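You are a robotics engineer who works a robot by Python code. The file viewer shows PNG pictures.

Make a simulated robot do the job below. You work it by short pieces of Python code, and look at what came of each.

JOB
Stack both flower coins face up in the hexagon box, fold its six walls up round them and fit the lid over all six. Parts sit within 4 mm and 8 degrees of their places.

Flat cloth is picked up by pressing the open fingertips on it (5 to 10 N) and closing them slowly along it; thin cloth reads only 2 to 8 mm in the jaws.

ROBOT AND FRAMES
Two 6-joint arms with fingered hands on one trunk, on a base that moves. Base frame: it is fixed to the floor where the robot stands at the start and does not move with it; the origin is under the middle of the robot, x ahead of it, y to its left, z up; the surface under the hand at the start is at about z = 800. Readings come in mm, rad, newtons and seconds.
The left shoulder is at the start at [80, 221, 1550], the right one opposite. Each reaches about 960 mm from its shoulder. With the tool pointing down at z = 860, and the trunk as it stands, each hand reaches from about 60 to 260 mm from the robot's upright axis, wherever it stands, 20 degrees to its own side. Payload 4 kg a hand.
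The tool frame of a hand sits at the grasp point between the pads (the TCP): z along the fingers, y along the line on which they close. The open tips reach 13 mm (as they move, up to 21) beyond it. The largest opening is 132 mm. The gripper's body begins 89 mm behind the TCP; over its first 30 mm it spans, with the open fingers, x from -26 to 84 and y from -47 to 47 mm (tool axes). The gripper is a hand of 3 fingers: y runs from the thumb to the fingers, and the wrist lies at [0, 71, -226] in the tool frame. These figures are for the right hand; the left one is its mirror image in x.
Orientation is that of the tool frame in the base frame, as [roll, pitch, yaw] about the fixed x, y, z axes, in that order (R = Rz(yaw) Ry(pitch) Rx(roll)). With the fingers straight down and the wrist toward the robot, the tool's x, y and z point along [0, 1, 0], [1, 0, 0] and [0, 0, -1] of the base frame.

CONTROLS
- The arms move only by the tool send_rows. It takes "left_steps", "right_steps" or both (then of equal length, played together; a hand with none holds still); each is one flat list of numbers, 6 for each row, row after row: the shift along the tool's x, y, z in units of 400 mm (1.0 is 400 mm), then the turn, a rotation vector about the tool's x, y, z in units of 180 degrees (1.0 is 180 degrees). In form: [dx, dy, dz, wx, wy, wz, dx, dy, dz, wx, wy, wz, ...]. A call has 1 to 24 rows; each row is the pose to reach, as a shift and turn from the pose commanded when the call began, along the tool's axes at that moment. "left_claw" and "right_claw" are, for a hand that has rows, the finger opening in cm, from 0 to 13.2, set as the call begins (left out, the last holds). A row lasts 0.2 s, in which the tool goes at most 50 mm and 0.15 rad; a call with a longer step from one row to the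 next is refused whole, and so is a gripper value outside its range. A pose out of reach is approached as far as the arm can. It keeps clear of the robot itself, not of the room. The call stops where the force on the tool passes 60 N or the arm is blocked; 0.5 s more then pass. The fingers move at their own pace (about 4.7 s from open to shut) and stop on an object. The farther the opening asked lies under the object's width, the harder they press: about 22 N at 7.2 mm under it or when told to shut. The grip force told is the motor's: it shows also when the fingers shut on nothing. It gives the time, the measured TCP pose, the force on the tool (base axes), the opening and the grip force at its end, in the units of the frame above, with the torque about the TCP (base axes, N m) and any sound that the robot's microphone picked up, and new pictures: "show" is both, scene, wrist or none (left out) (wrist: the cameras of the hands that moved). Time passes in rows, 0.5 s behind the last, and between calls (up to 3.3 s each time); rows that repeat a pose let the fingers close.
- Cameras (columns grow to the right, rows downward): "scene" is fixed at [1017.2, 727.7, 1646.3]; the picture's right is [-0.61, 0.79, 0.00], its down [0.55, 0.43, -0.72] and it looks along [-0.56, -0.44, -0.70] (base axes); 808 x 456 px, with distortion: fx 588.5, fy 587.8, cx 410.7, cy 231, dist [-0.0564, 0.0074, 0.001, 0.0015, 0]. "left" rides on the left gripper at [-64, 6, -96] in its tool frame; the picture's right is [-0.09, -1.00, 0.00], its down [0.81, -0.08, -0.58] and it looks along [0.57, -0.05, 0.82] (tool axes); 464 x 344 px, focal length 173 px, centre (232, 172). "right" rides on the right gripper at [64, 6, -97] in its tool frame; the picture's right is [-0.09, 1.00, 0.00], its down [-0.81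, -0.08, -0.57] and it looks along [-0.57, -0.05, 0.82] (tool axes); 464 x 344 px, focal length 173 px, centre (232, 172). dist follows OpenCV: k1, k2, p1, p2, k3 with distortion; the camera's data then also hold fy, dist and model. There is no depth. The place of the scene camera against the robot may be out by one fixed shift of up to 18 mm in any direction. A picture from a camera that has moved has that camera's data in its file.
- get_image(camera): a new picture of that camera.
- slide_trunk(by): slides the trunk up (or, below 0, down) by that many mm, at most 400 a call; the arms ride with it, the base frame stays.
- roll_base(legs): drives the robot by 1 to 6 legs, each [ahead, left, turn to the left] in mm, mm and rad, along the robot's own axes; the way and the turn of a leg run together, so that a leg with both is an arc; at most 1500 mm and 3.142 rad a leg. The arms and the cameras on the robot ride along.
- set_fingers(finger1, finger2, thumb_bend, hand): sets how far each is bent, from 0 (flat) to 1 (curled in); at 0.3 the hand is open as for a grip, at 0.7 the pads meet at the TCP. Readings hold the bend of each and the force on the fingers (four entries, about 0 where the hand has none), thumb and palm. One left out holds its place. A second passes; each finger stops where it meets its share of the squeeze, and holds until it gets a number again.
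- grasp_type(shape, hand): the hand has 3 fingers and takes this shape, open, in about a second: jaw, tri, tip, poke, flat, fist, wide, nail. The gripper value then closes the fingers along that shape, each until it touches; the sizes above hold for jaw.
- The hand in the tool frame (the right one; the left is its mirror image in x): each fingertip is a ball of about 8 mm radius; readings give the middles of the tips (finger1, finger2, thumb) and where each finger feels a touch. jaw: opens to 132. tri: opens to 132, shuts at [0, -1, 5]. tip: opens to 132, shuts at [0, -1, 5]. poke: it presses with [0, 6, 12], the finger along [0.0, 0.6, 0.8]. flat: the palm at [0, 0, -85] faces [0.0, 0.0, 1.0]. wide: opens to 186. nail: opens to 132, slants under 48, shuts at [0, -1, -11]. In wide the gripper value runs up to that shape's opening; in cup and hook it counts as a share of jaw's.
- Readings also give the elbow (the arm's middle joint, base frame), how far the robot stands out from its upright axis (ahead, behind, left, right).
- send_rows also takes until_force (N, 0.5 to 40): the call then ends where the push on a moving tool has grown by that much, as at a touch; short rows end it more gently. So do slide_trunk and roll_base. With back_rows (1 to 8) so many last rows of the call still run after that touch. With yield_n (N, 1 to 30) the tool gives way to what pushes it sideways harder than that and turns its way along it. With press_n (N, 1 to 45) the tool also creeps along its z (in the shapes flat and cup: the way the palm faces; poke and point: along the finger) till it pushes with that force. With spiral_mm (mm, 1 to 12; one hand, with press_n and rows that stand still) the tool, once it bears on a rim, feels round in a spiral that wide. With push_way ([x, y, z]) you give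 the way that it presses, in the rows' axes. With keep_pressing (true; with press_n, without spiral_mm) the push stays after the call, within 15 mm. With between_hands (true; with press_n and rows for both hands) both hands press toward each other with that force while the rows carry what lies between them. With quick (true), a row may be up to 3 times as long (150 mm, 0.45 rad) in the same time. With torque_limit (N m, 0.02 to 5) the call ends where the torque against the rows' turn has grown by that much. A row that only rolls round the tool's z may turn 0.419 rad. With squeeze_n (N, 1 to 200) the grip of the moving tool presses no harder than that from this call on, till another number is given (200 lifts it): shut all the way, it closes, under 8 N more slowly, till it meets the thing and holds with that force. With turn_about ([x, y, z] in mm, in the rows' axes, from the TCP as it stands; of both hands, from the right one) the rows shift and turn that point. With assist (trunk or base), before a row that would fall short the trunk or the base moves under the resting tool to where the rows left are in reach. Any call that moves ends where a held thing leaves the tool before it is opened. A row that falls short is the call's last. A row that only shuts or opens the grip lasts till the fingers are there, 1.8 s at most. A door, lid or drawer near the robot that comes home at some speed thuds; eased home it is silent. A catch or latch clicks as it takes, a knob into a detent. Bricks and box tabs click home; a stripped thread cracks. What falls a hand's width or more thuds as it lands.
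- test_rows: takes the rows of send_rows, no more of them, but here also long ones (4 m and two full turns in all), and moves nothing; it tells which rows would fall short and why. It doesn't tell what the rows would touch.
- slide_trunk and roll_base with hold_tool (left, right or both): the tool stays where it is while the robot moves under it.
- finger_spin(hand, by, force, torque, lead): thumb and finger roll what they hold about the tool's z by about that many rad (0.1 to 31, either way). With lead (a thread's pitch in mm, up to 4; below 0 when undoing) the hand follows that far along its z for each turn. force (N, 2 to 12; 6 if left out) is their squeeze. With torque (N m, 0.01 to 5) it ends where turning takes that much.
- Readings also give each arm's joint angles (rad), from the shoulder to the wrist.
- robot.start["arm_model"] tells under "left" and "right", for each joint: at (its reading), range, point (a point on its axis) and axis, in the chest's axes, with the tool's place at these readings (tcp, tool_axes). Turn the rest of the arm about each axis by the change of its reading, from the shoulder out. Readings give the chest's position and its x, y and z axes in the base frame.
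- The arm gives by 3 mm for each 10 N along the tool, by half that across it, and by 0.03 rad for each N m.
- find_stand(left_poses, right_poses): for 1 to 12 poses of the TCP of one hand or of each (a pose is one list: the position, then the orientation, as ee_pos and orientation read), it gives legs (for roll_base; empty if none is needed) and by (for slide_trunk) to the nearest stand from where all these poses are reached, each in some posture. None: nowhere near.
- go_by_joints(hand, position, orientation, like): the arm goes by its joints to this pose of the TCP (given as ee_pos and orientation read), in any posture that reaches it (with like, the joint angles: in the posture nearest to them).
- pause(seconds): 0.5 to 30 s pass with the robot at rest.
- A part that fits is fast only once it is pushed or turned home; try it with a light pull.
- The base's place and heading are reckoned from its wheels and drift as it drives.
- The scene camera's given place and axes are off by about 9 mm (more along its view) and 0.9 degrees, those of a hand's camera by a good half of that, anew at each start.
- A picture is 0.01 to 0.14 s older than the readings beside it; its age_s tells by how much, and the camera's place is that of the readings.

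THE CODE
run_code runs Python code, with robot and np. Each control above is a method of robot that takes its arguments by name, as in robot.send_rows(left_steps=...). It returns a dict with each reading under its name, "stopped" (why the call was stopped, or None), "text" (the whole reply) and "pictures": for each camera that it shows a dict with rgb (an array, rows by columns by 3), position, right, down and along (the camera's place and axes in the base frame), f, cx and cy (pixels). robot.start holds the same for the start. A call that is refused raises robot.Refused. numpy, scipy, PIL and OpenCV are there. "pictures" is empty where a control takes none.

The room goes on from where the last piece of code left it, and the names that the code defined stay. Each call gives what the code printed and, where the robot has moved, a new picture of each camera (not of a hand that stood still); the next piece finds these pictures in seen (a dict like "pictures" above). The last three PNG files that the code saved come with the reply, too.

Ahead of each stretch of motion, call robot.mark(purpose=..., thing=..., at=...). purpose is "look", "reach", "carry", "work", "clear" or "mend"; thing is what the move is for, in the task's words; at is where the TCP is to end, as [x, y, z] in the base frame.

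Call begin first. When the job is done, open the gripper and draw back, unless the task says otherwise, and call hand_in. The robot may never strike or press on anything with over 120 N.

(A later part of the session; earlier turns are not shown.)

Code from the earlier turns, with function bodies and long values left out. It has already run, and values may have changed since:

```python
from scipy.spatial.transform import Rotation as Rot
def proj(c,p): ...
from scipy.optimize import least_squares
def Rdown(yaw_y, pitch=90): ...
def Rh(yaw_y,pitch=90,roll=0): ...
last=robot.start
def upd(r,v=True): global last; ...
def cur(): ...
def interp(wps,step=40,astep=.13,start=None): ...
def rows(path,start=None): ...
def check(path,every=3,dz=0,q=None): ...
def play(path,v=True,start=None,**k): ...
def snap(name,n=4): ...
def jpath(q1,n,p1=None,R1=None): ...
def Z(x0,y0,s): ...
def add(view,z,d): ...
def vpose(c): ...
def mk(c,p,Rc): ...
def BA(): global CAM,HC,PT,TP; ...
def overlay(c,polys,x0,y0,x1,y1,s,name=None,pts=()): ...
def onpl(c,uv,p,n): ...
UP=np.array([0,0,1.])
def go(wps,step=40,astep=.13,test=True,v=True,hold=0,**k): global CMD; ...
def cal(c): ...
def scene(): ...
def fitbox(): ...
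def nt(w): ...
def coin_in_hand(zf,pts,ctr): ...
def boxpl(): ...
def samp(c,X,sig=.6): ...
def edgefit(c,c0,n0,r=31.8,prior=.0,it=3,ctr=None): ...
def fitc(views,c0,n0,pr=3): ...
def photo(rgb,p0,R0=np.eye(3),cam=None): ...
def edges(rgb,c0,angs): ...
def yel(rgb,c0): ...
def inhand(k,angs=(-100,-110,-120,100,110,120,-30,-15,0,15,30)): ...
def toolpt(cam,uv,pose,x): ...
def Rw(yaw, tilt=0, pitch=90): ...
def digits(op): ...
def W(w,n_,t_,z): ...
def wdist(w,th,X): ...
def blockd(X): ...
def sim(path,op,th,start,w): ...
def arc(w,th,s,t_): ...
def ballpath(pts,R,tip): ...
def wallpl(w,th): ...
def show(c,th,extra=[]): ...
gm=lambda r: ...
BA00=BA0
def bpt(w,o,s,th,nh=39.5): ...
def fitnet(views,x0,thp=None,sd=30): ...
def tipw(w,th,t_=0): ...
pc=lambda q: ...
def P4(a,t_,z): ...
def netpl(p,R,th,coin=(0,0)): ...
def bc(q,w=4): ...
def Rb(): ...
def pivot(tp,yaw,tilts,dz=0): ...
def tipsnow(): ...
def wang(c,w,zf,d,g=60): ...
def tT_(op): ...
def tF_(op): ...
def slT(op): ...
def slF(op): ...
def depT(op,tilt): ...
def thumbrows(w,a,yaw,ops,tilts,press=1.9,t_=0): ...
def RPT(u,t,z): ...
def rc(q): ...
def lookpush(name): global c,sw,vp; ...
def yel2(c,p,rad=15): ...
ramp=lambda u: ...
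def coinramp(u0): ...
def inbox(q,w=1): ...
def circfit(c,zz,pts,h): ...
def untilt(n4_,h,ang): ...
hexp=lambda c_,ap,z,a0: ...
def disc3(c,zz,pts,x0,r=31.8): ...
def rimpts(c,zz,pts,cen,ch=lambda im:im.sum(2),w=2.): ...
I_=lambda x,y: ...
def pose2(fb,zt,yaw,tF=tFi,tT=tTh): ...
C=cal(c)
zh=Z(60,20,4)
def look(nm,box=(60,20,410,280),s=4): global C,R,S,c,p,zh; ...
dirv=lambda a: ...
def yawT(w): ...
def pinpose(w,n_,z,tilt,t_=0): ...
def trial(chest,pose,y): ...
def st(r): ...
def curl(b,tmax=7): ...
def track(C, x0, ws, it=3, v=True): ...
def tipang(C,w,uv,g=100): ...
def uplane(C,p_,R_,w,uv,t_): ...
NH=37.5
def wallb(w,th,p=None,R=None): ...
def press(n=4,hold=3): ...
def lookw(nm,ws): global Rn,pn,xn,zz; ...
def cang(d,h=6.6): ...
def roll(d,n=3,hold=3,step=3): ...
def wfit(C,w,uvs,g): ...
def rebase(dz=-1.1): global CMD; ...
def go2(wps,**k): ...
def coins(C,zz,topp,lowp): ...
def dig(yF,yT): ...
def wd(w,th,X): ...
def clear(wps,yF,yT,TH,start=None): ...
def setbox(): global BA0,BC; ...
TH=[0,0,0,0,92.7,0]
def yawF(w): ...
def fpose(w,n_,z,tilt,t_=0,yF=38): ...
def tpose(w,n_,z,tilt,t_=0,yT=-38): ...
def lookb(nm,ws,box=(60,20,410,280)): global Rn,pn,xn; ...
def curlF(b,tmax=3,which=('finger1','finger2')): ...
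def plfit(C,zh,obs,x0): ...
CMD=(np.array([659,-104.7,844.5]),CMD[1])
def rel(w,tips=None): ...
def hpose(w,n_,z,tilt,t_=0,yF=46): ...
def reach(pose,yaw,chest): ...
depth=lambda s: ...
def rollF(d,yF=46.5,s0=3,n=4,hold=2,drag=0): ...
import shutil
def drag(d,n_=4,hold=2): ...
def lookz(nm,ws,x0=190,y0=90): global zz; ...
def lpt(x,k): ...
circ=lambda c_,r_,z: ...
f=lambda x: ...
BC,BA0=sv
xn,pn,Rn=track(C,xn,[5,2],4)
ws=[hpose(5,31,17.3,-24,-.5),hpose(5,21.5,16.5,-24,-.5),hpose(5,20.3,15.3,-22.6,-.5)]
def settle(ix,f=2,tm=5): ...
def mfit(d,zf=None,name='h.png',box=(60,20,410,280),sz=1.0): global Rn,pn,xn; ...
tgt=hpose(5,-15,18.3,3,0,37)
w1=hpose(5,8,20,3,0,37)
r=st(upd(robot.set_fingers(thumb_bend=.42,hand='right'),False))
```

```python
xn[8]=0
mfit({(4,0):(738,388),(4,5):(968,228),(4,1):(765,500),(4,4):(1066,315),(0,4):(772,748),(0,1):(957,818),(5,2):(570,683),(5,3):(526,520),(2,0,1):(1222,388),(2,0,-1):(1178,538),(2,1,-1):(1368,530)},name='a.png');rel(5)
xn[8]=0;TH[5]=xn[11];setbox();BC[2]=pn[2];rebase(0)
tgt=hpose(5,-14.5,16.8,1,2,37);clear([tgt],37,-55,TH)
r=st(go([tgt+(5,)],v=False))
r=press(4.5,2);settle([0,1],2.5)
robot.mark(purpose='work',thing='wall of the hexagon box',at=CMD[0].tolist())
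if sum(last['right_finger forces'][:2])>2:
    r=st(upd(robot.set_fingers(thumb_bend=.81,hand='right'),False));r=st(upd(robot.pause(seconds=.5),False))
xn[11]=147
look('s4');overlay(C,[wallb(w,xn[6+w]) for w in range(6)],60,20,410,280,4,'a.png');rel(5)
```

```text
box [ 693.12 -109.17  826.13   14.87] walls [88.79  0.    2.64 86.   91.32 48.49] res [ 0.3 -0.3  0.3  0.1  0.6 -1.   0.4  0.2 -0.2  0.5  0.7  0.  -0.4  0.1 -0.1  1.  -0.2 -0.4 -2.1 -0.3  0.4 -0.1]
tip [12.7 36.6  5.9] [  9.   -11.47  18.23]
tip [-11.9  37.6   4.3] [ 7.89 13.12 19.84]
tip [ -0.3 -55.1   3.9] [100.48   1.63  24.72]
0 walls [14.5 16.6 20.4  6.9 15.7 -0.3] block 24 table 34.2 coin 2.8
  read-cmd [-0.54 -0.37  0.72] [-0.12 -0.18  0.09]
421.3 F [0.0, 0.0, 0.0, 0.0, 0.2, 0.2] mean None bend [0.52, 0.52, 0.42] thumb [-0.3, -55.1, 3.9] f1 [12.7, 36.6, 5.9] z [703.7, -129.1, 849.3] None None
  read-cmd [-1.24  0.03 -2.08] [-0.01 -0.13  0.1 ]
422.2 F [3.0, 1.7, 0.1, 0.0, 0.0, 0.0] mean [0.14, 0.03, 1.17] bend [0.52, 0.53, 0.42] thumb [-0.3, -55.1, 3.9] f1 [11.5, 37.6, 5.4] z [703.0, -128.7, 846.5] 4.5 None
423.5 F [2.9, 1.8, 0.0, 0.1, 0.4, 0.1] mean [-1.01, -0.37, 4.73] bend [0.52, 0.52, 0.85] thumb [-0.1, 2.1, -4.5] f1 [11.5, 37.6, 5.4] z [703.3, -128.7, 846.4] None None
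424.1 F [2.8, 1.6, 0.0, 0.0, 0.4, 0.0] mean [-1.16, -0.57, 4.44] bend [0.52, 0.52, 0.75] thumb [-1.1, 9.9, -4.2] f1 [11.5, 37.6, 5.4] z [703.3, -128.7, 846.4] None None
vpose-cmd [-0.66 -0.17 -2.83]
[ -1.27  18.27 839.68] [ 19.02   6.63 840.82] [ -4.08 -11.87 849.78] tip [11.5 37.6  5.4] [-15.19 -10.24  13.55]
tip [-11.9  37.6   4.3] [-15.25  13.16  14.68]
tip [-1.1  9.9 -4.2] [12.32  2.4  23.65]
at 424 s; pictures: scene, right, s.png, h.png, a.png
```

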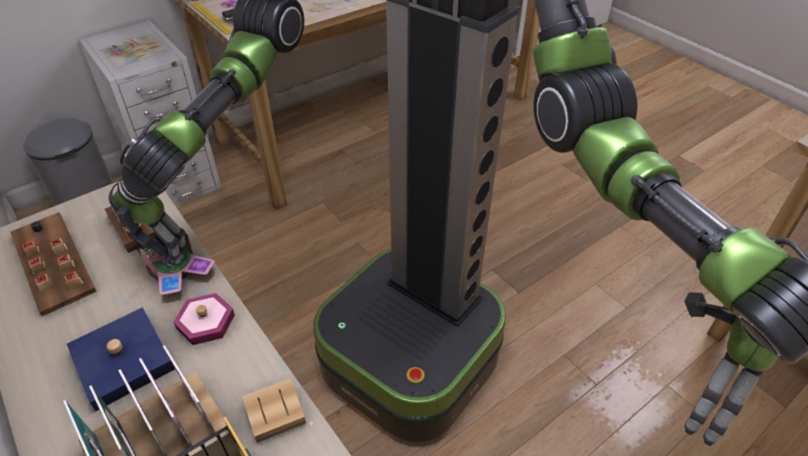

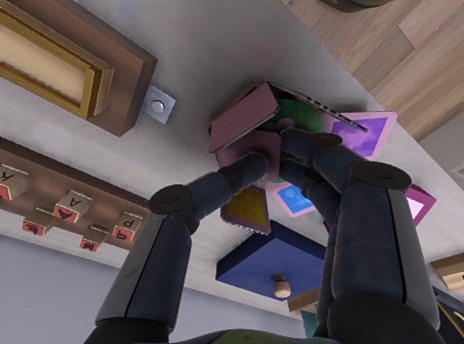

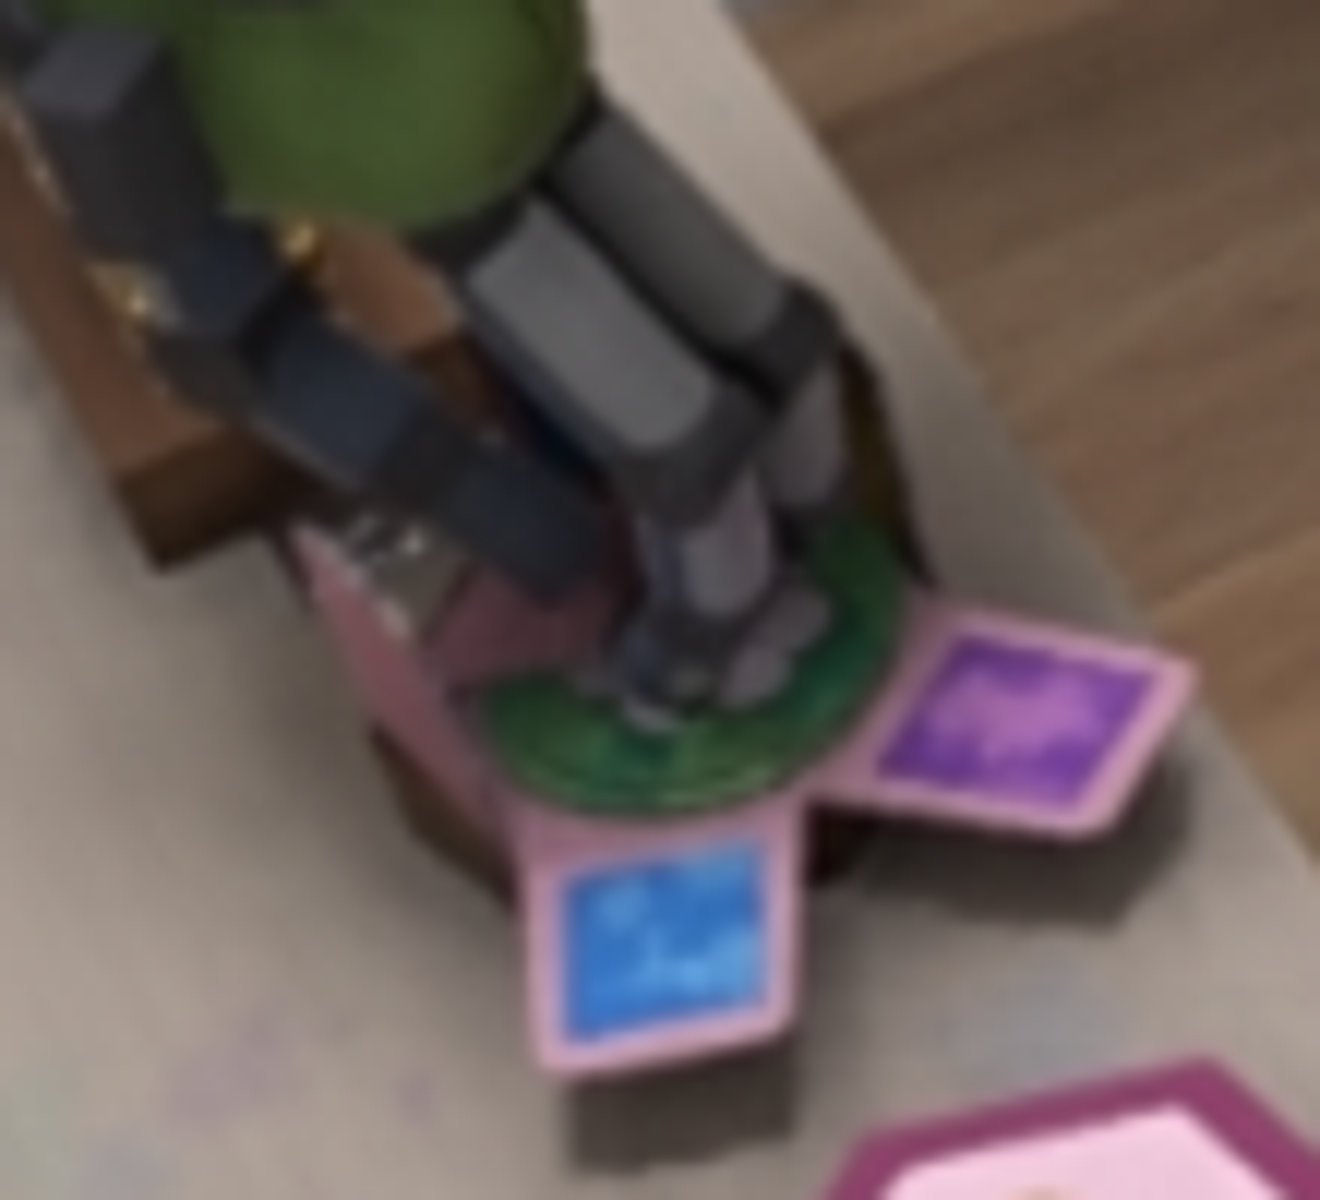

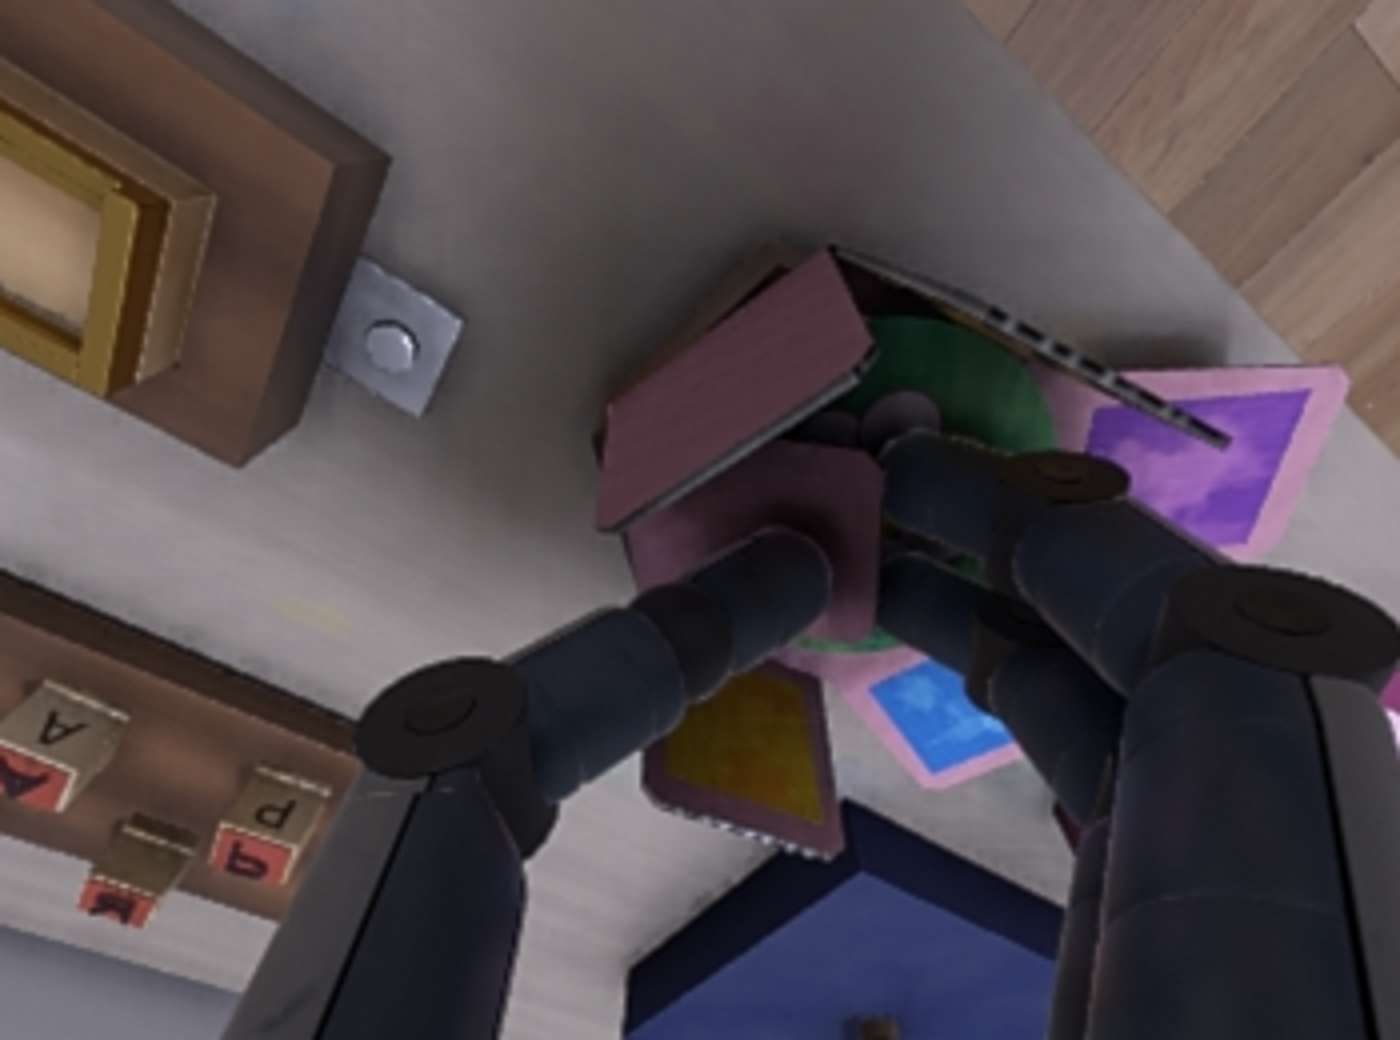

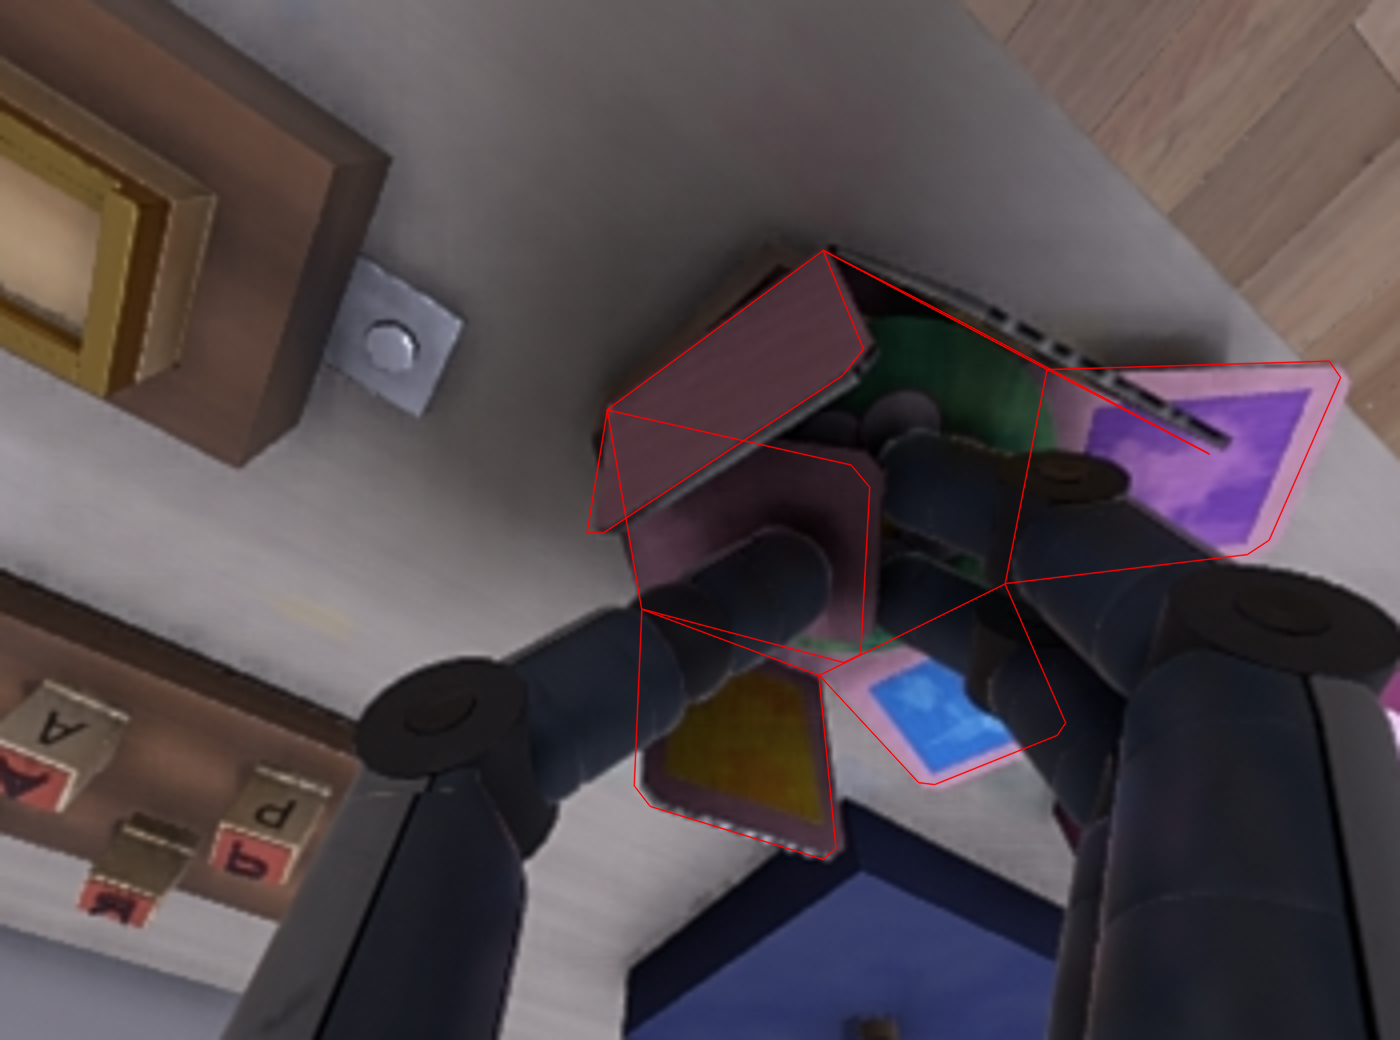

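```python
mfit({(4,0):(610,405),(4,5):(830,249),(4,1):(597,528),(4,4):(876,347),(0,4):(643,783),(0,1):(843,845),(5,4):(862,449),(5,3):(883,470),(5,1):(858,641),(3,4):(1229,444),(2,1,1):(1312,388),(2,1,-1):(1247,545),(1,0,-1):(870,689),(1,1,-1):(932,776)},name='a.png')
for i in range(3): r=st(upd(robot.pause(seconds=.7),False))
look('s5')
```

```text
box [ 692.6  -108.36  825.98   14.64] walls [ 89.57   2.26   1.18  84.42  91.54 152.85] res [ 0.3  0.2 -0.  -0.1 -0.3  0.5 -0.3  0.  -0.7 -0.6 -0.3 -0.1  1.7  0.3  1.1  0.3 -0.1  1.1 -0.5 -0.5  0.3 -0.   0.1 -0.6 -1.1 -0.9  0.   0.2]
424.9 F [2.6, 1.6, 0.1, 0.1, 0.2, 0.0] mean [-0.8, -0.56, 4.81] bend [0.52, 0.52, 0.81] thumb [-0.3, 6.4, -4.8] f1 [11.5, 37.6, 5.4] z [703.4, -128.6, 846.4] None None
425.6 F [2.7, 1.7, 0.1, 0.0, 0.2, 0.1] mean [-0.54, -0.27, 4.32] bend [0.52, 0.52, 0.81] thumb [-0.3, 6.4, -4.8] f1 [11.5, 37.6, 5.4] z [703.4, -128.6, 846.4] None None
426.3 F [2.7, 1.5, 0.1, 0.0, 0.3, 0.0] mean [-0.64, -0.02, 4.33] bend [0.52, 0.52, 0.81] thumb [-0.3, 6.4, -4.8] f1 [11.5, 37.6, 5.4] z [703.5, -128.6, 846.4] None None
vpose-cmd [-0.55 -0.13 -2.87]
[ -1.16  18.21 839.63] [ 19.13   6.56 840.77] [ -6.41 -14.56 850.4 ]
at 426 s; pictures: scene, right, a.png, s.png, h.png
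```

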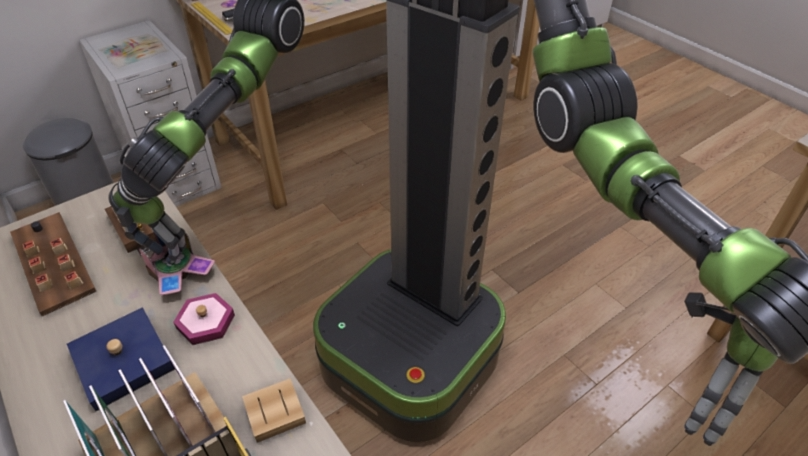

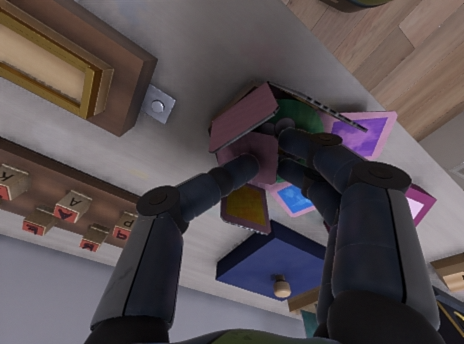

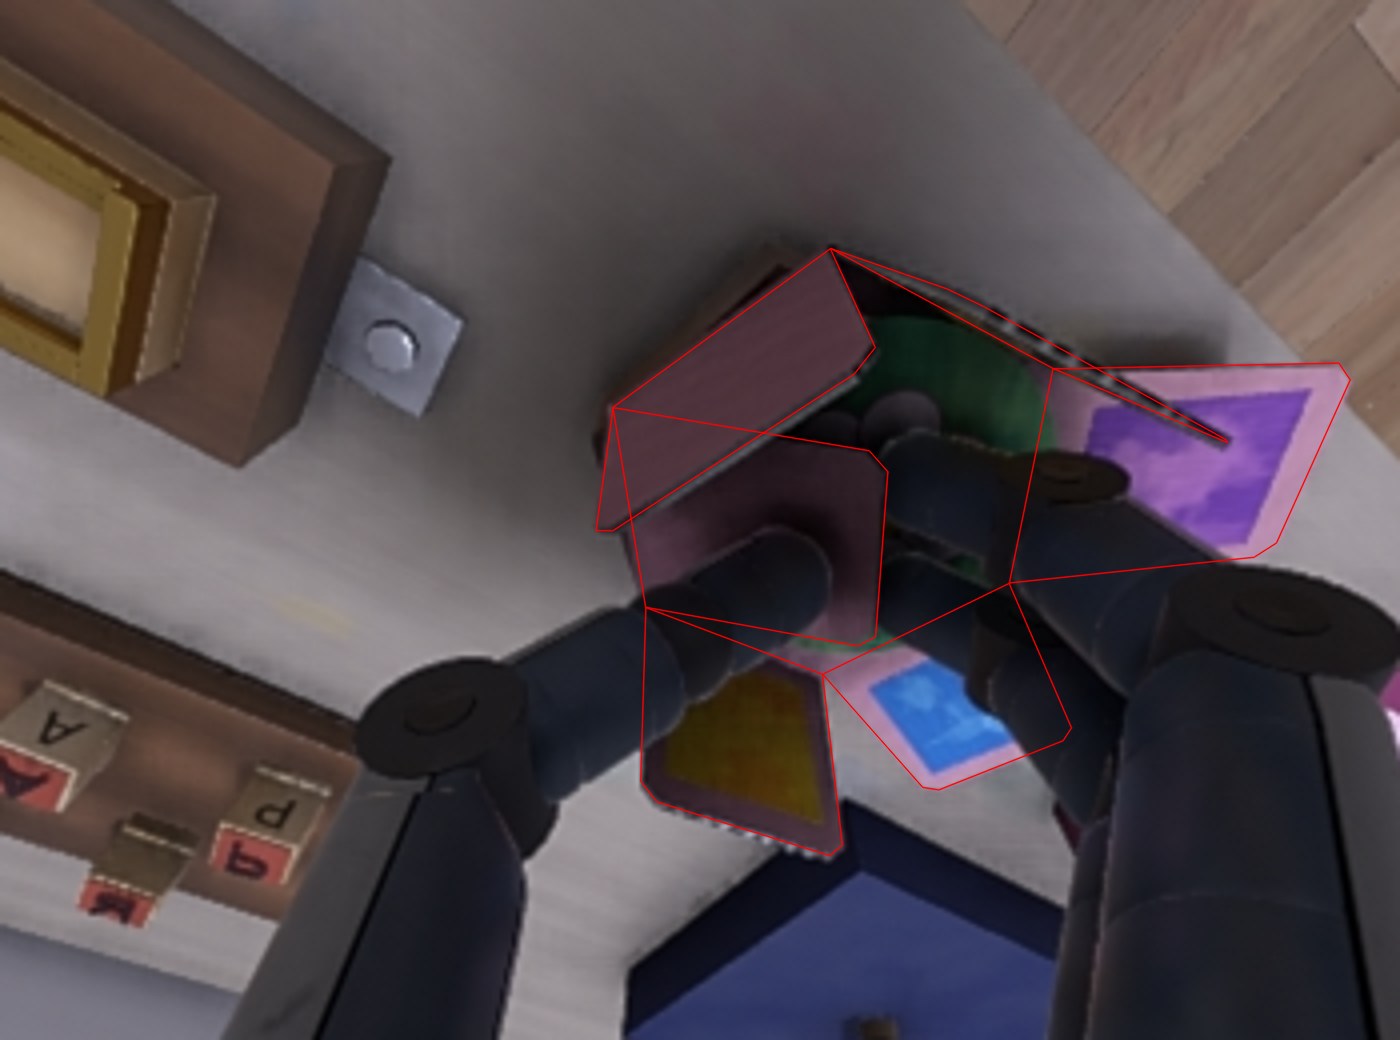

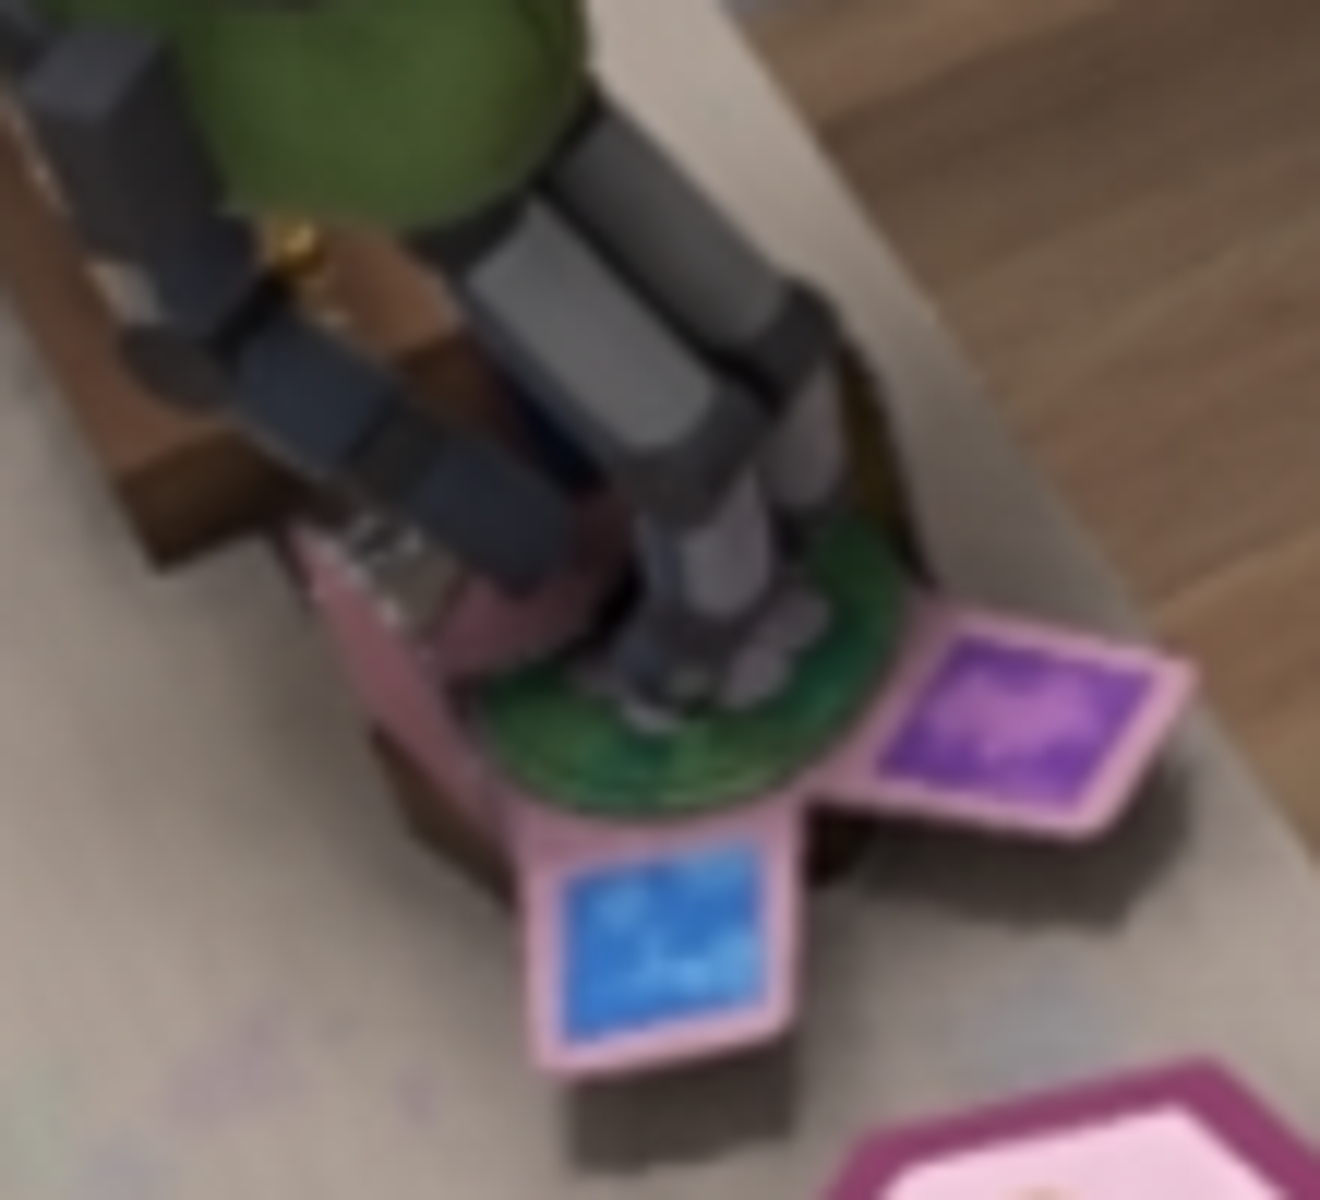

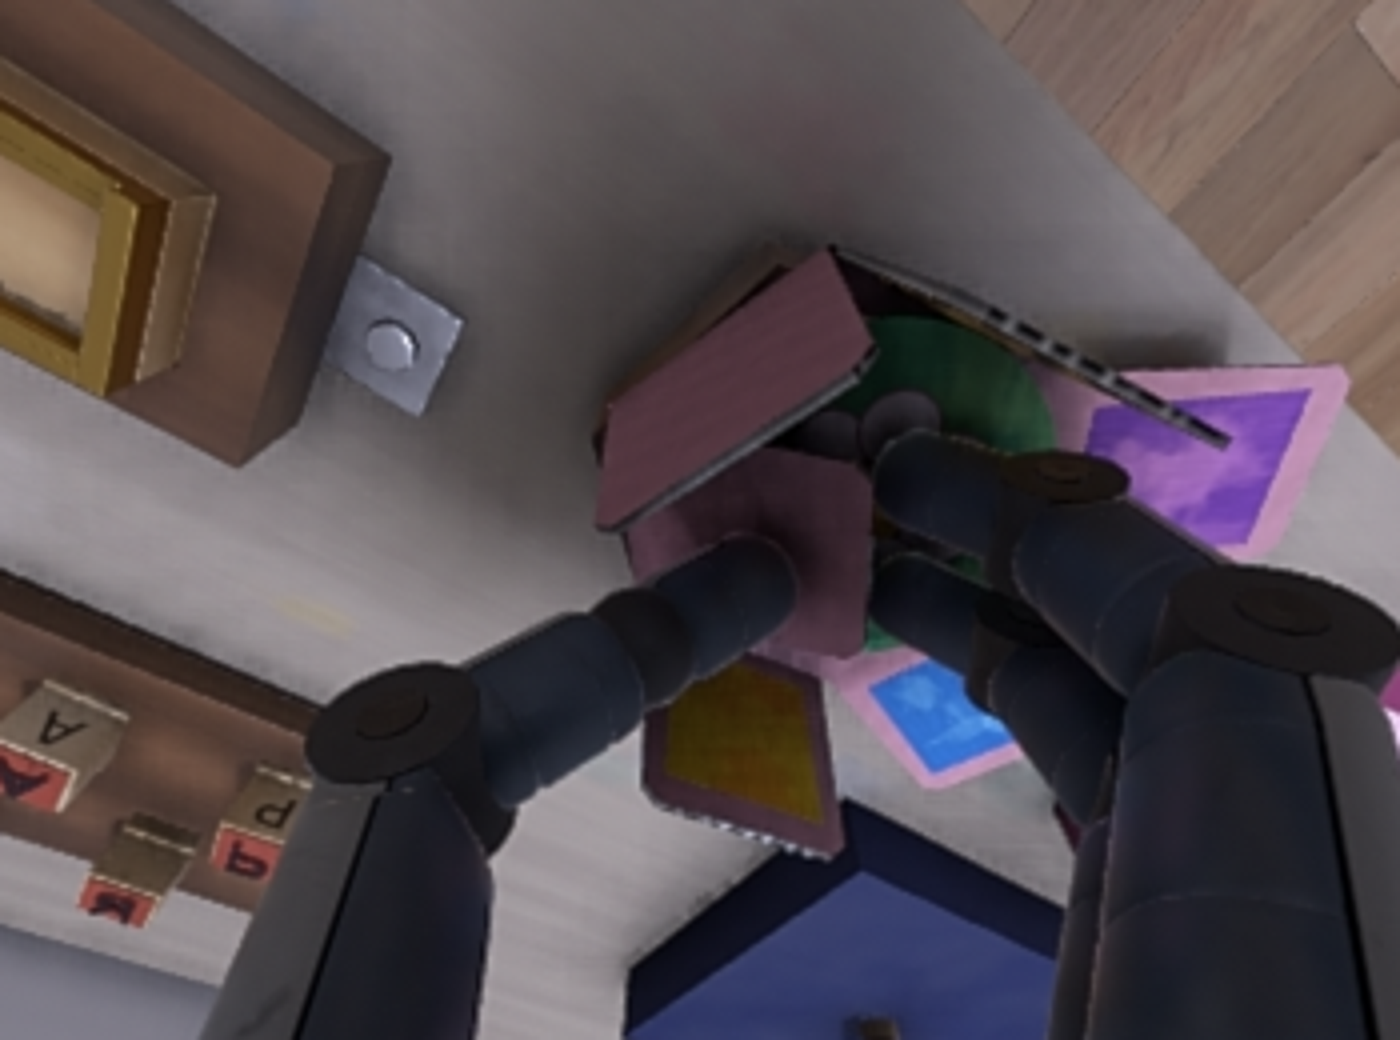

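```python
r=rollF(-6,37,35,5,hold=2)
look('s6')
print(last['stopped'])
```

```text
read-cmd [0. 0. 0.] [0. 0. 0.]
427.8 F [0.0, 0.0, 0.0, 0.0, 0.2, 0.0] mean [-0.59, -0.19, 1.96] bend [0.52, 0.52, 0.81] thumb [-0.3, 6.4, -4.8] f1 [11.5, 37.6, 5.4] z [704.7, -130.9, 843.3] None None
vpose-cmd [ 0.12 -0.37 -0.43]
[ -2.24  16.25 840.71] [ 17.99   4.49 841.82] [ -7.97 -17.33 848.2 ] stopped in row 4 (right hand): the held thing left the tool; the commanded pose is now the measured one
at 428 s; pictures: scene, right, s.png, h.png
```

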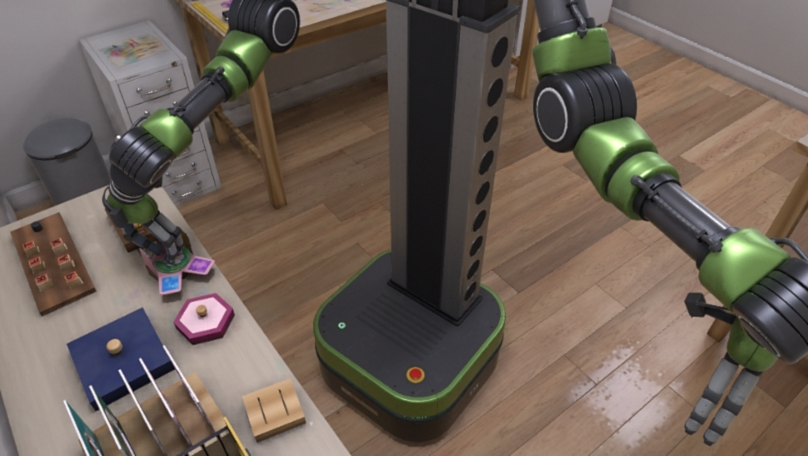

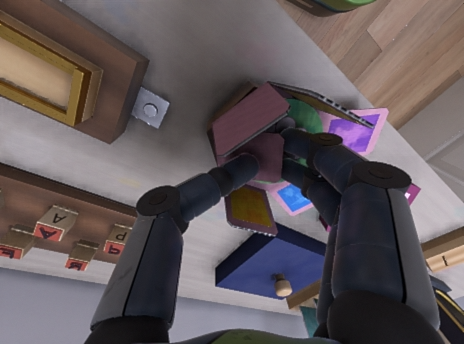

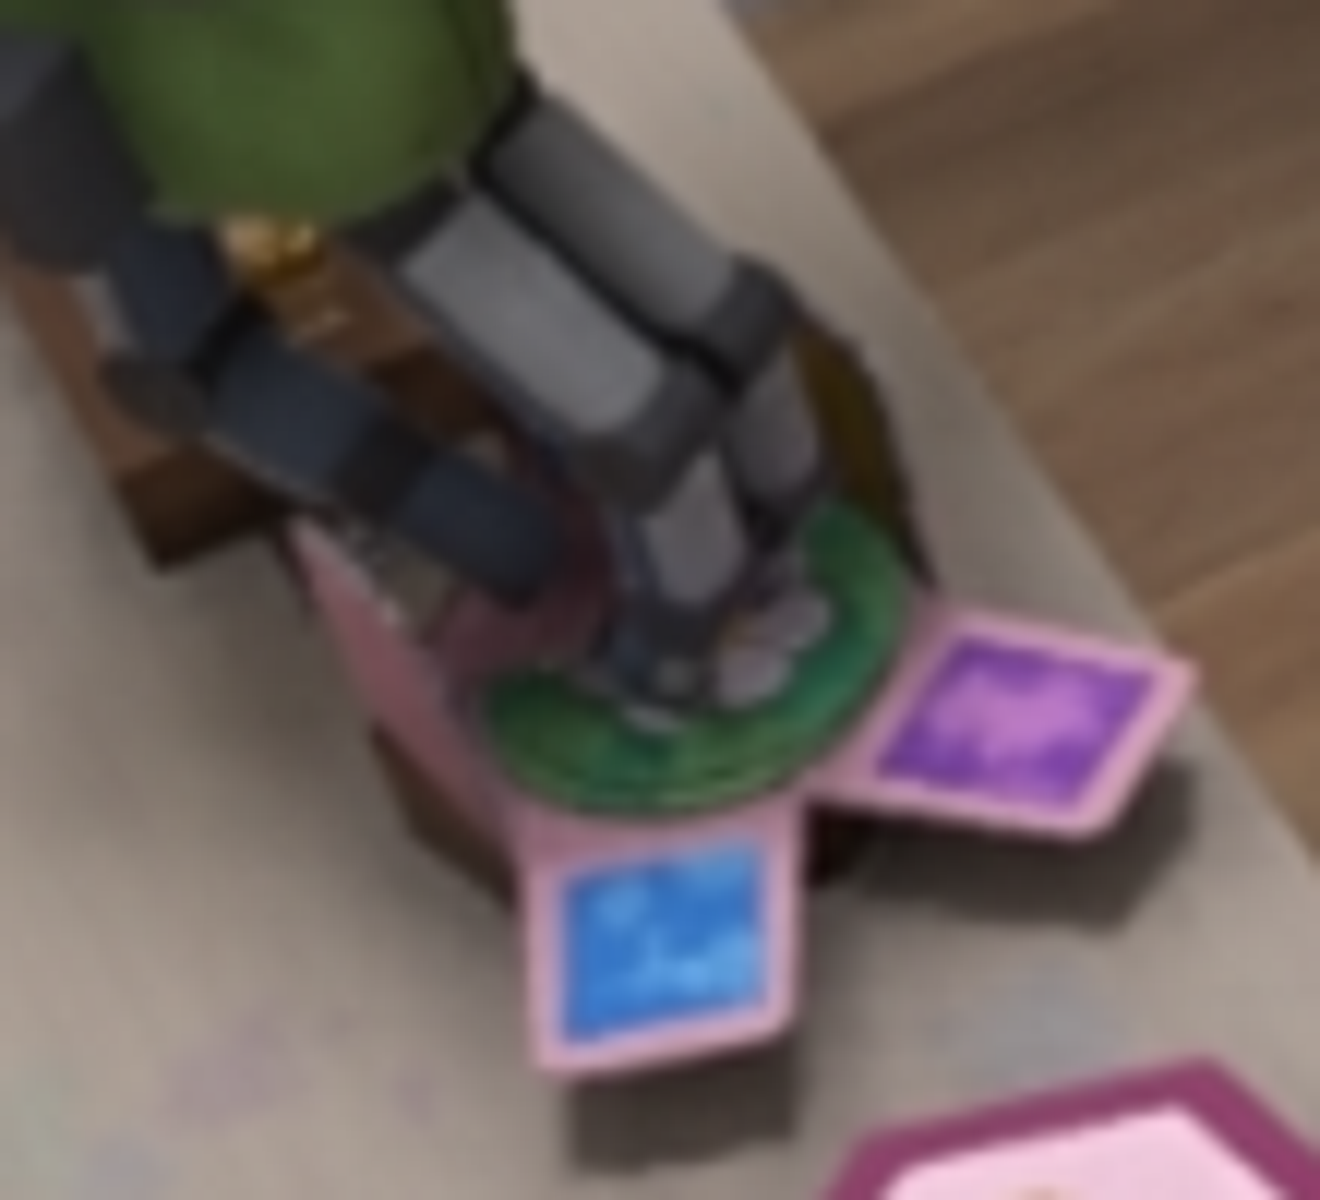

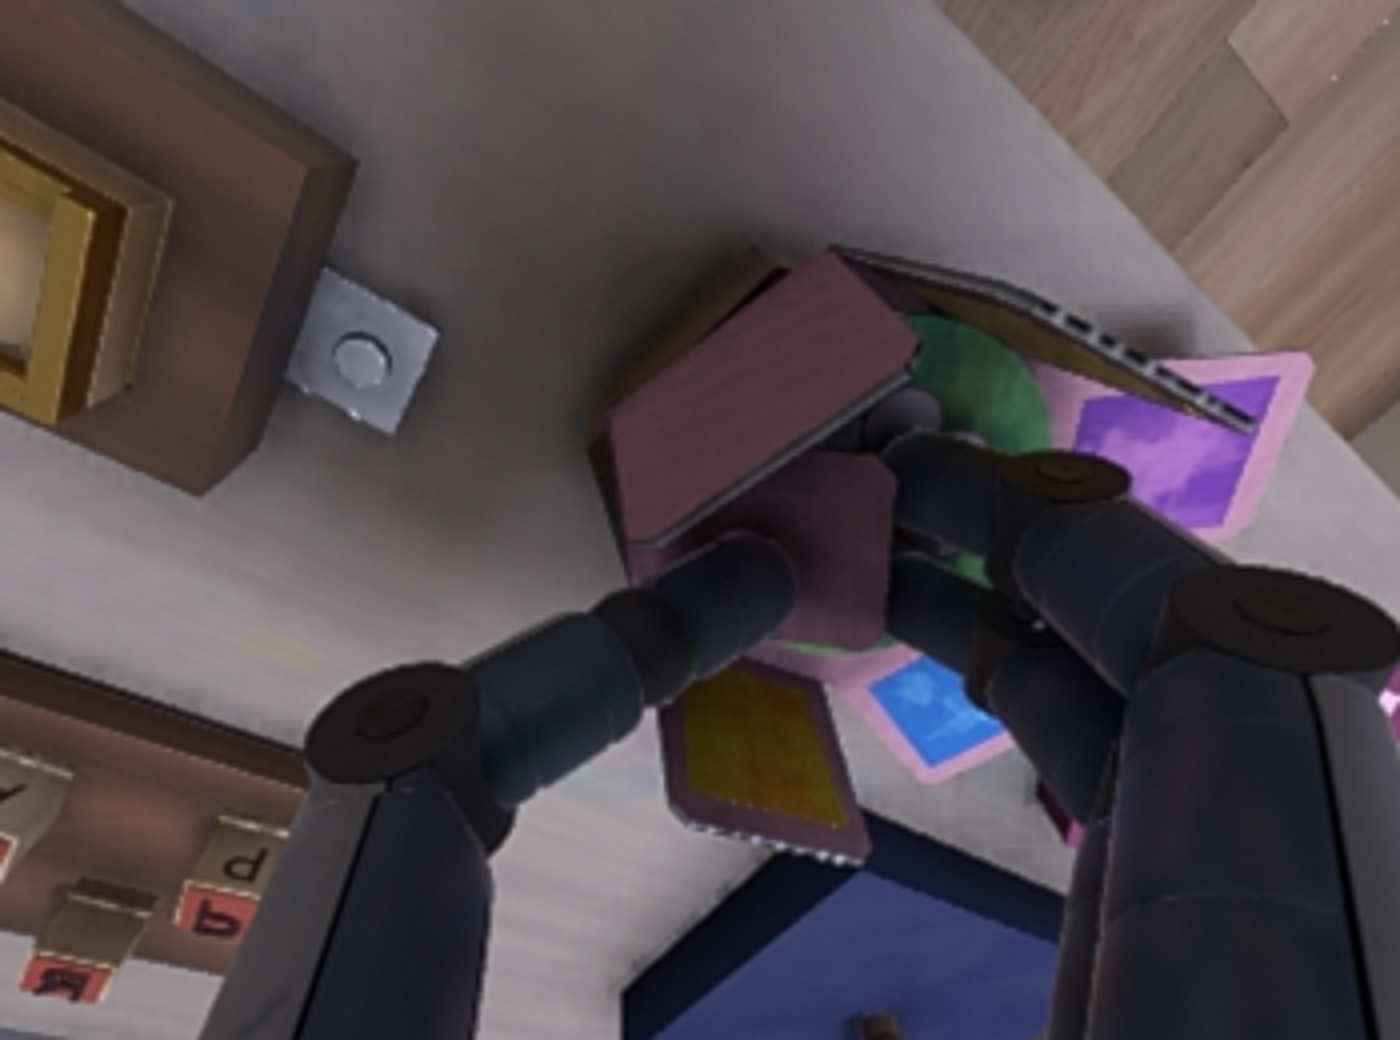

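```python
r=press(3.5,2)
r=st(upd(robot.pause(seconds=4.5),False))
look('s7');shutil.copy('h.png','a.png')
n,t=nt(5)
if sum(last['right_finger forces'][:2])>1:
    robot.mark(purpose='clear',thing='wall of the hexagon box',at=(CMD[0]+UP*6).tolist())
    r=st(upd(robot.set_fingers(thumb_bend=.42,hand='right'),False))
    rebase(-1)
    r=st(go2([(CMD[0]+UP*7,None)]))
look('s8')
```

```text
read-cmd [-0.4 -0.1 -1.1] [0.1  0.05 0.  ]
428.5 F [3.1, 1.9, 0.1, 0.0, 0.3, 0.0] mean [0.18, -0.09, 2.15] bend [0.52, 0.53, 0.81] thumb [-0.3, 6.4, -4.8] f1 [11.5, 37.6, 5.4] z [704.3, -131.0, 842.2] 3.5 None
433.0 F [2.4, 1.3, 0.0, 0.1, 0.4, 0.0] mean [0.01, -0.19, 4.13] bend [0.52, 0.53, 0.81] thumb [-0.3, 6.4, -4.8] f1 [11.5, 37.6, 5.4] z [704.0, -131.1, 842.2] 3.5 None
vpose-cmd [-0.48 -0.1  -0.99]
[ -2.33  16.89 840.24] [ 17.89   5.1  841.35] [ -8.11 -16.71 847.65] 434.2 F [2.5, 1.5, 0.0, 0.0, 0.1, 0.0] mean [0.05, -0.04, 3.81] bend [0.52, 0.53, 0.41] thumb [-0.1, -46.8, 7.0] f1 [11.5, 37.6, 5.4] z [704.2, -130.9, 842.2] None None
  read-cmd [0. 0. 0.] [0. 0. 0.]
stopped in row 1 (right hand): the held thing left the tool; the commanded pose is now the measured one
  read-cmd [ 0.08 -1.2  -0.11] [0. 0. 0.]
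435.7 F [0.0, 0.1, 0.0, 0.1, 0.1, 0.0] mean None bend [0.52, 0.53, 0.42] thumb [0.3, -54.2, 4.4] f1 [11.5, 37.6, 5.4] z [704.3, -132.2, 848.2] None None
vpose-cmd [ 0.45 -1.51 -0.23]
[ -3.29  15.64 845.9 ] [ 16.92   3.85 847.06] [-39.36 -69.25 839.04]
at 436 s; pictures: scene, right, a.png, s.png, h.png
```

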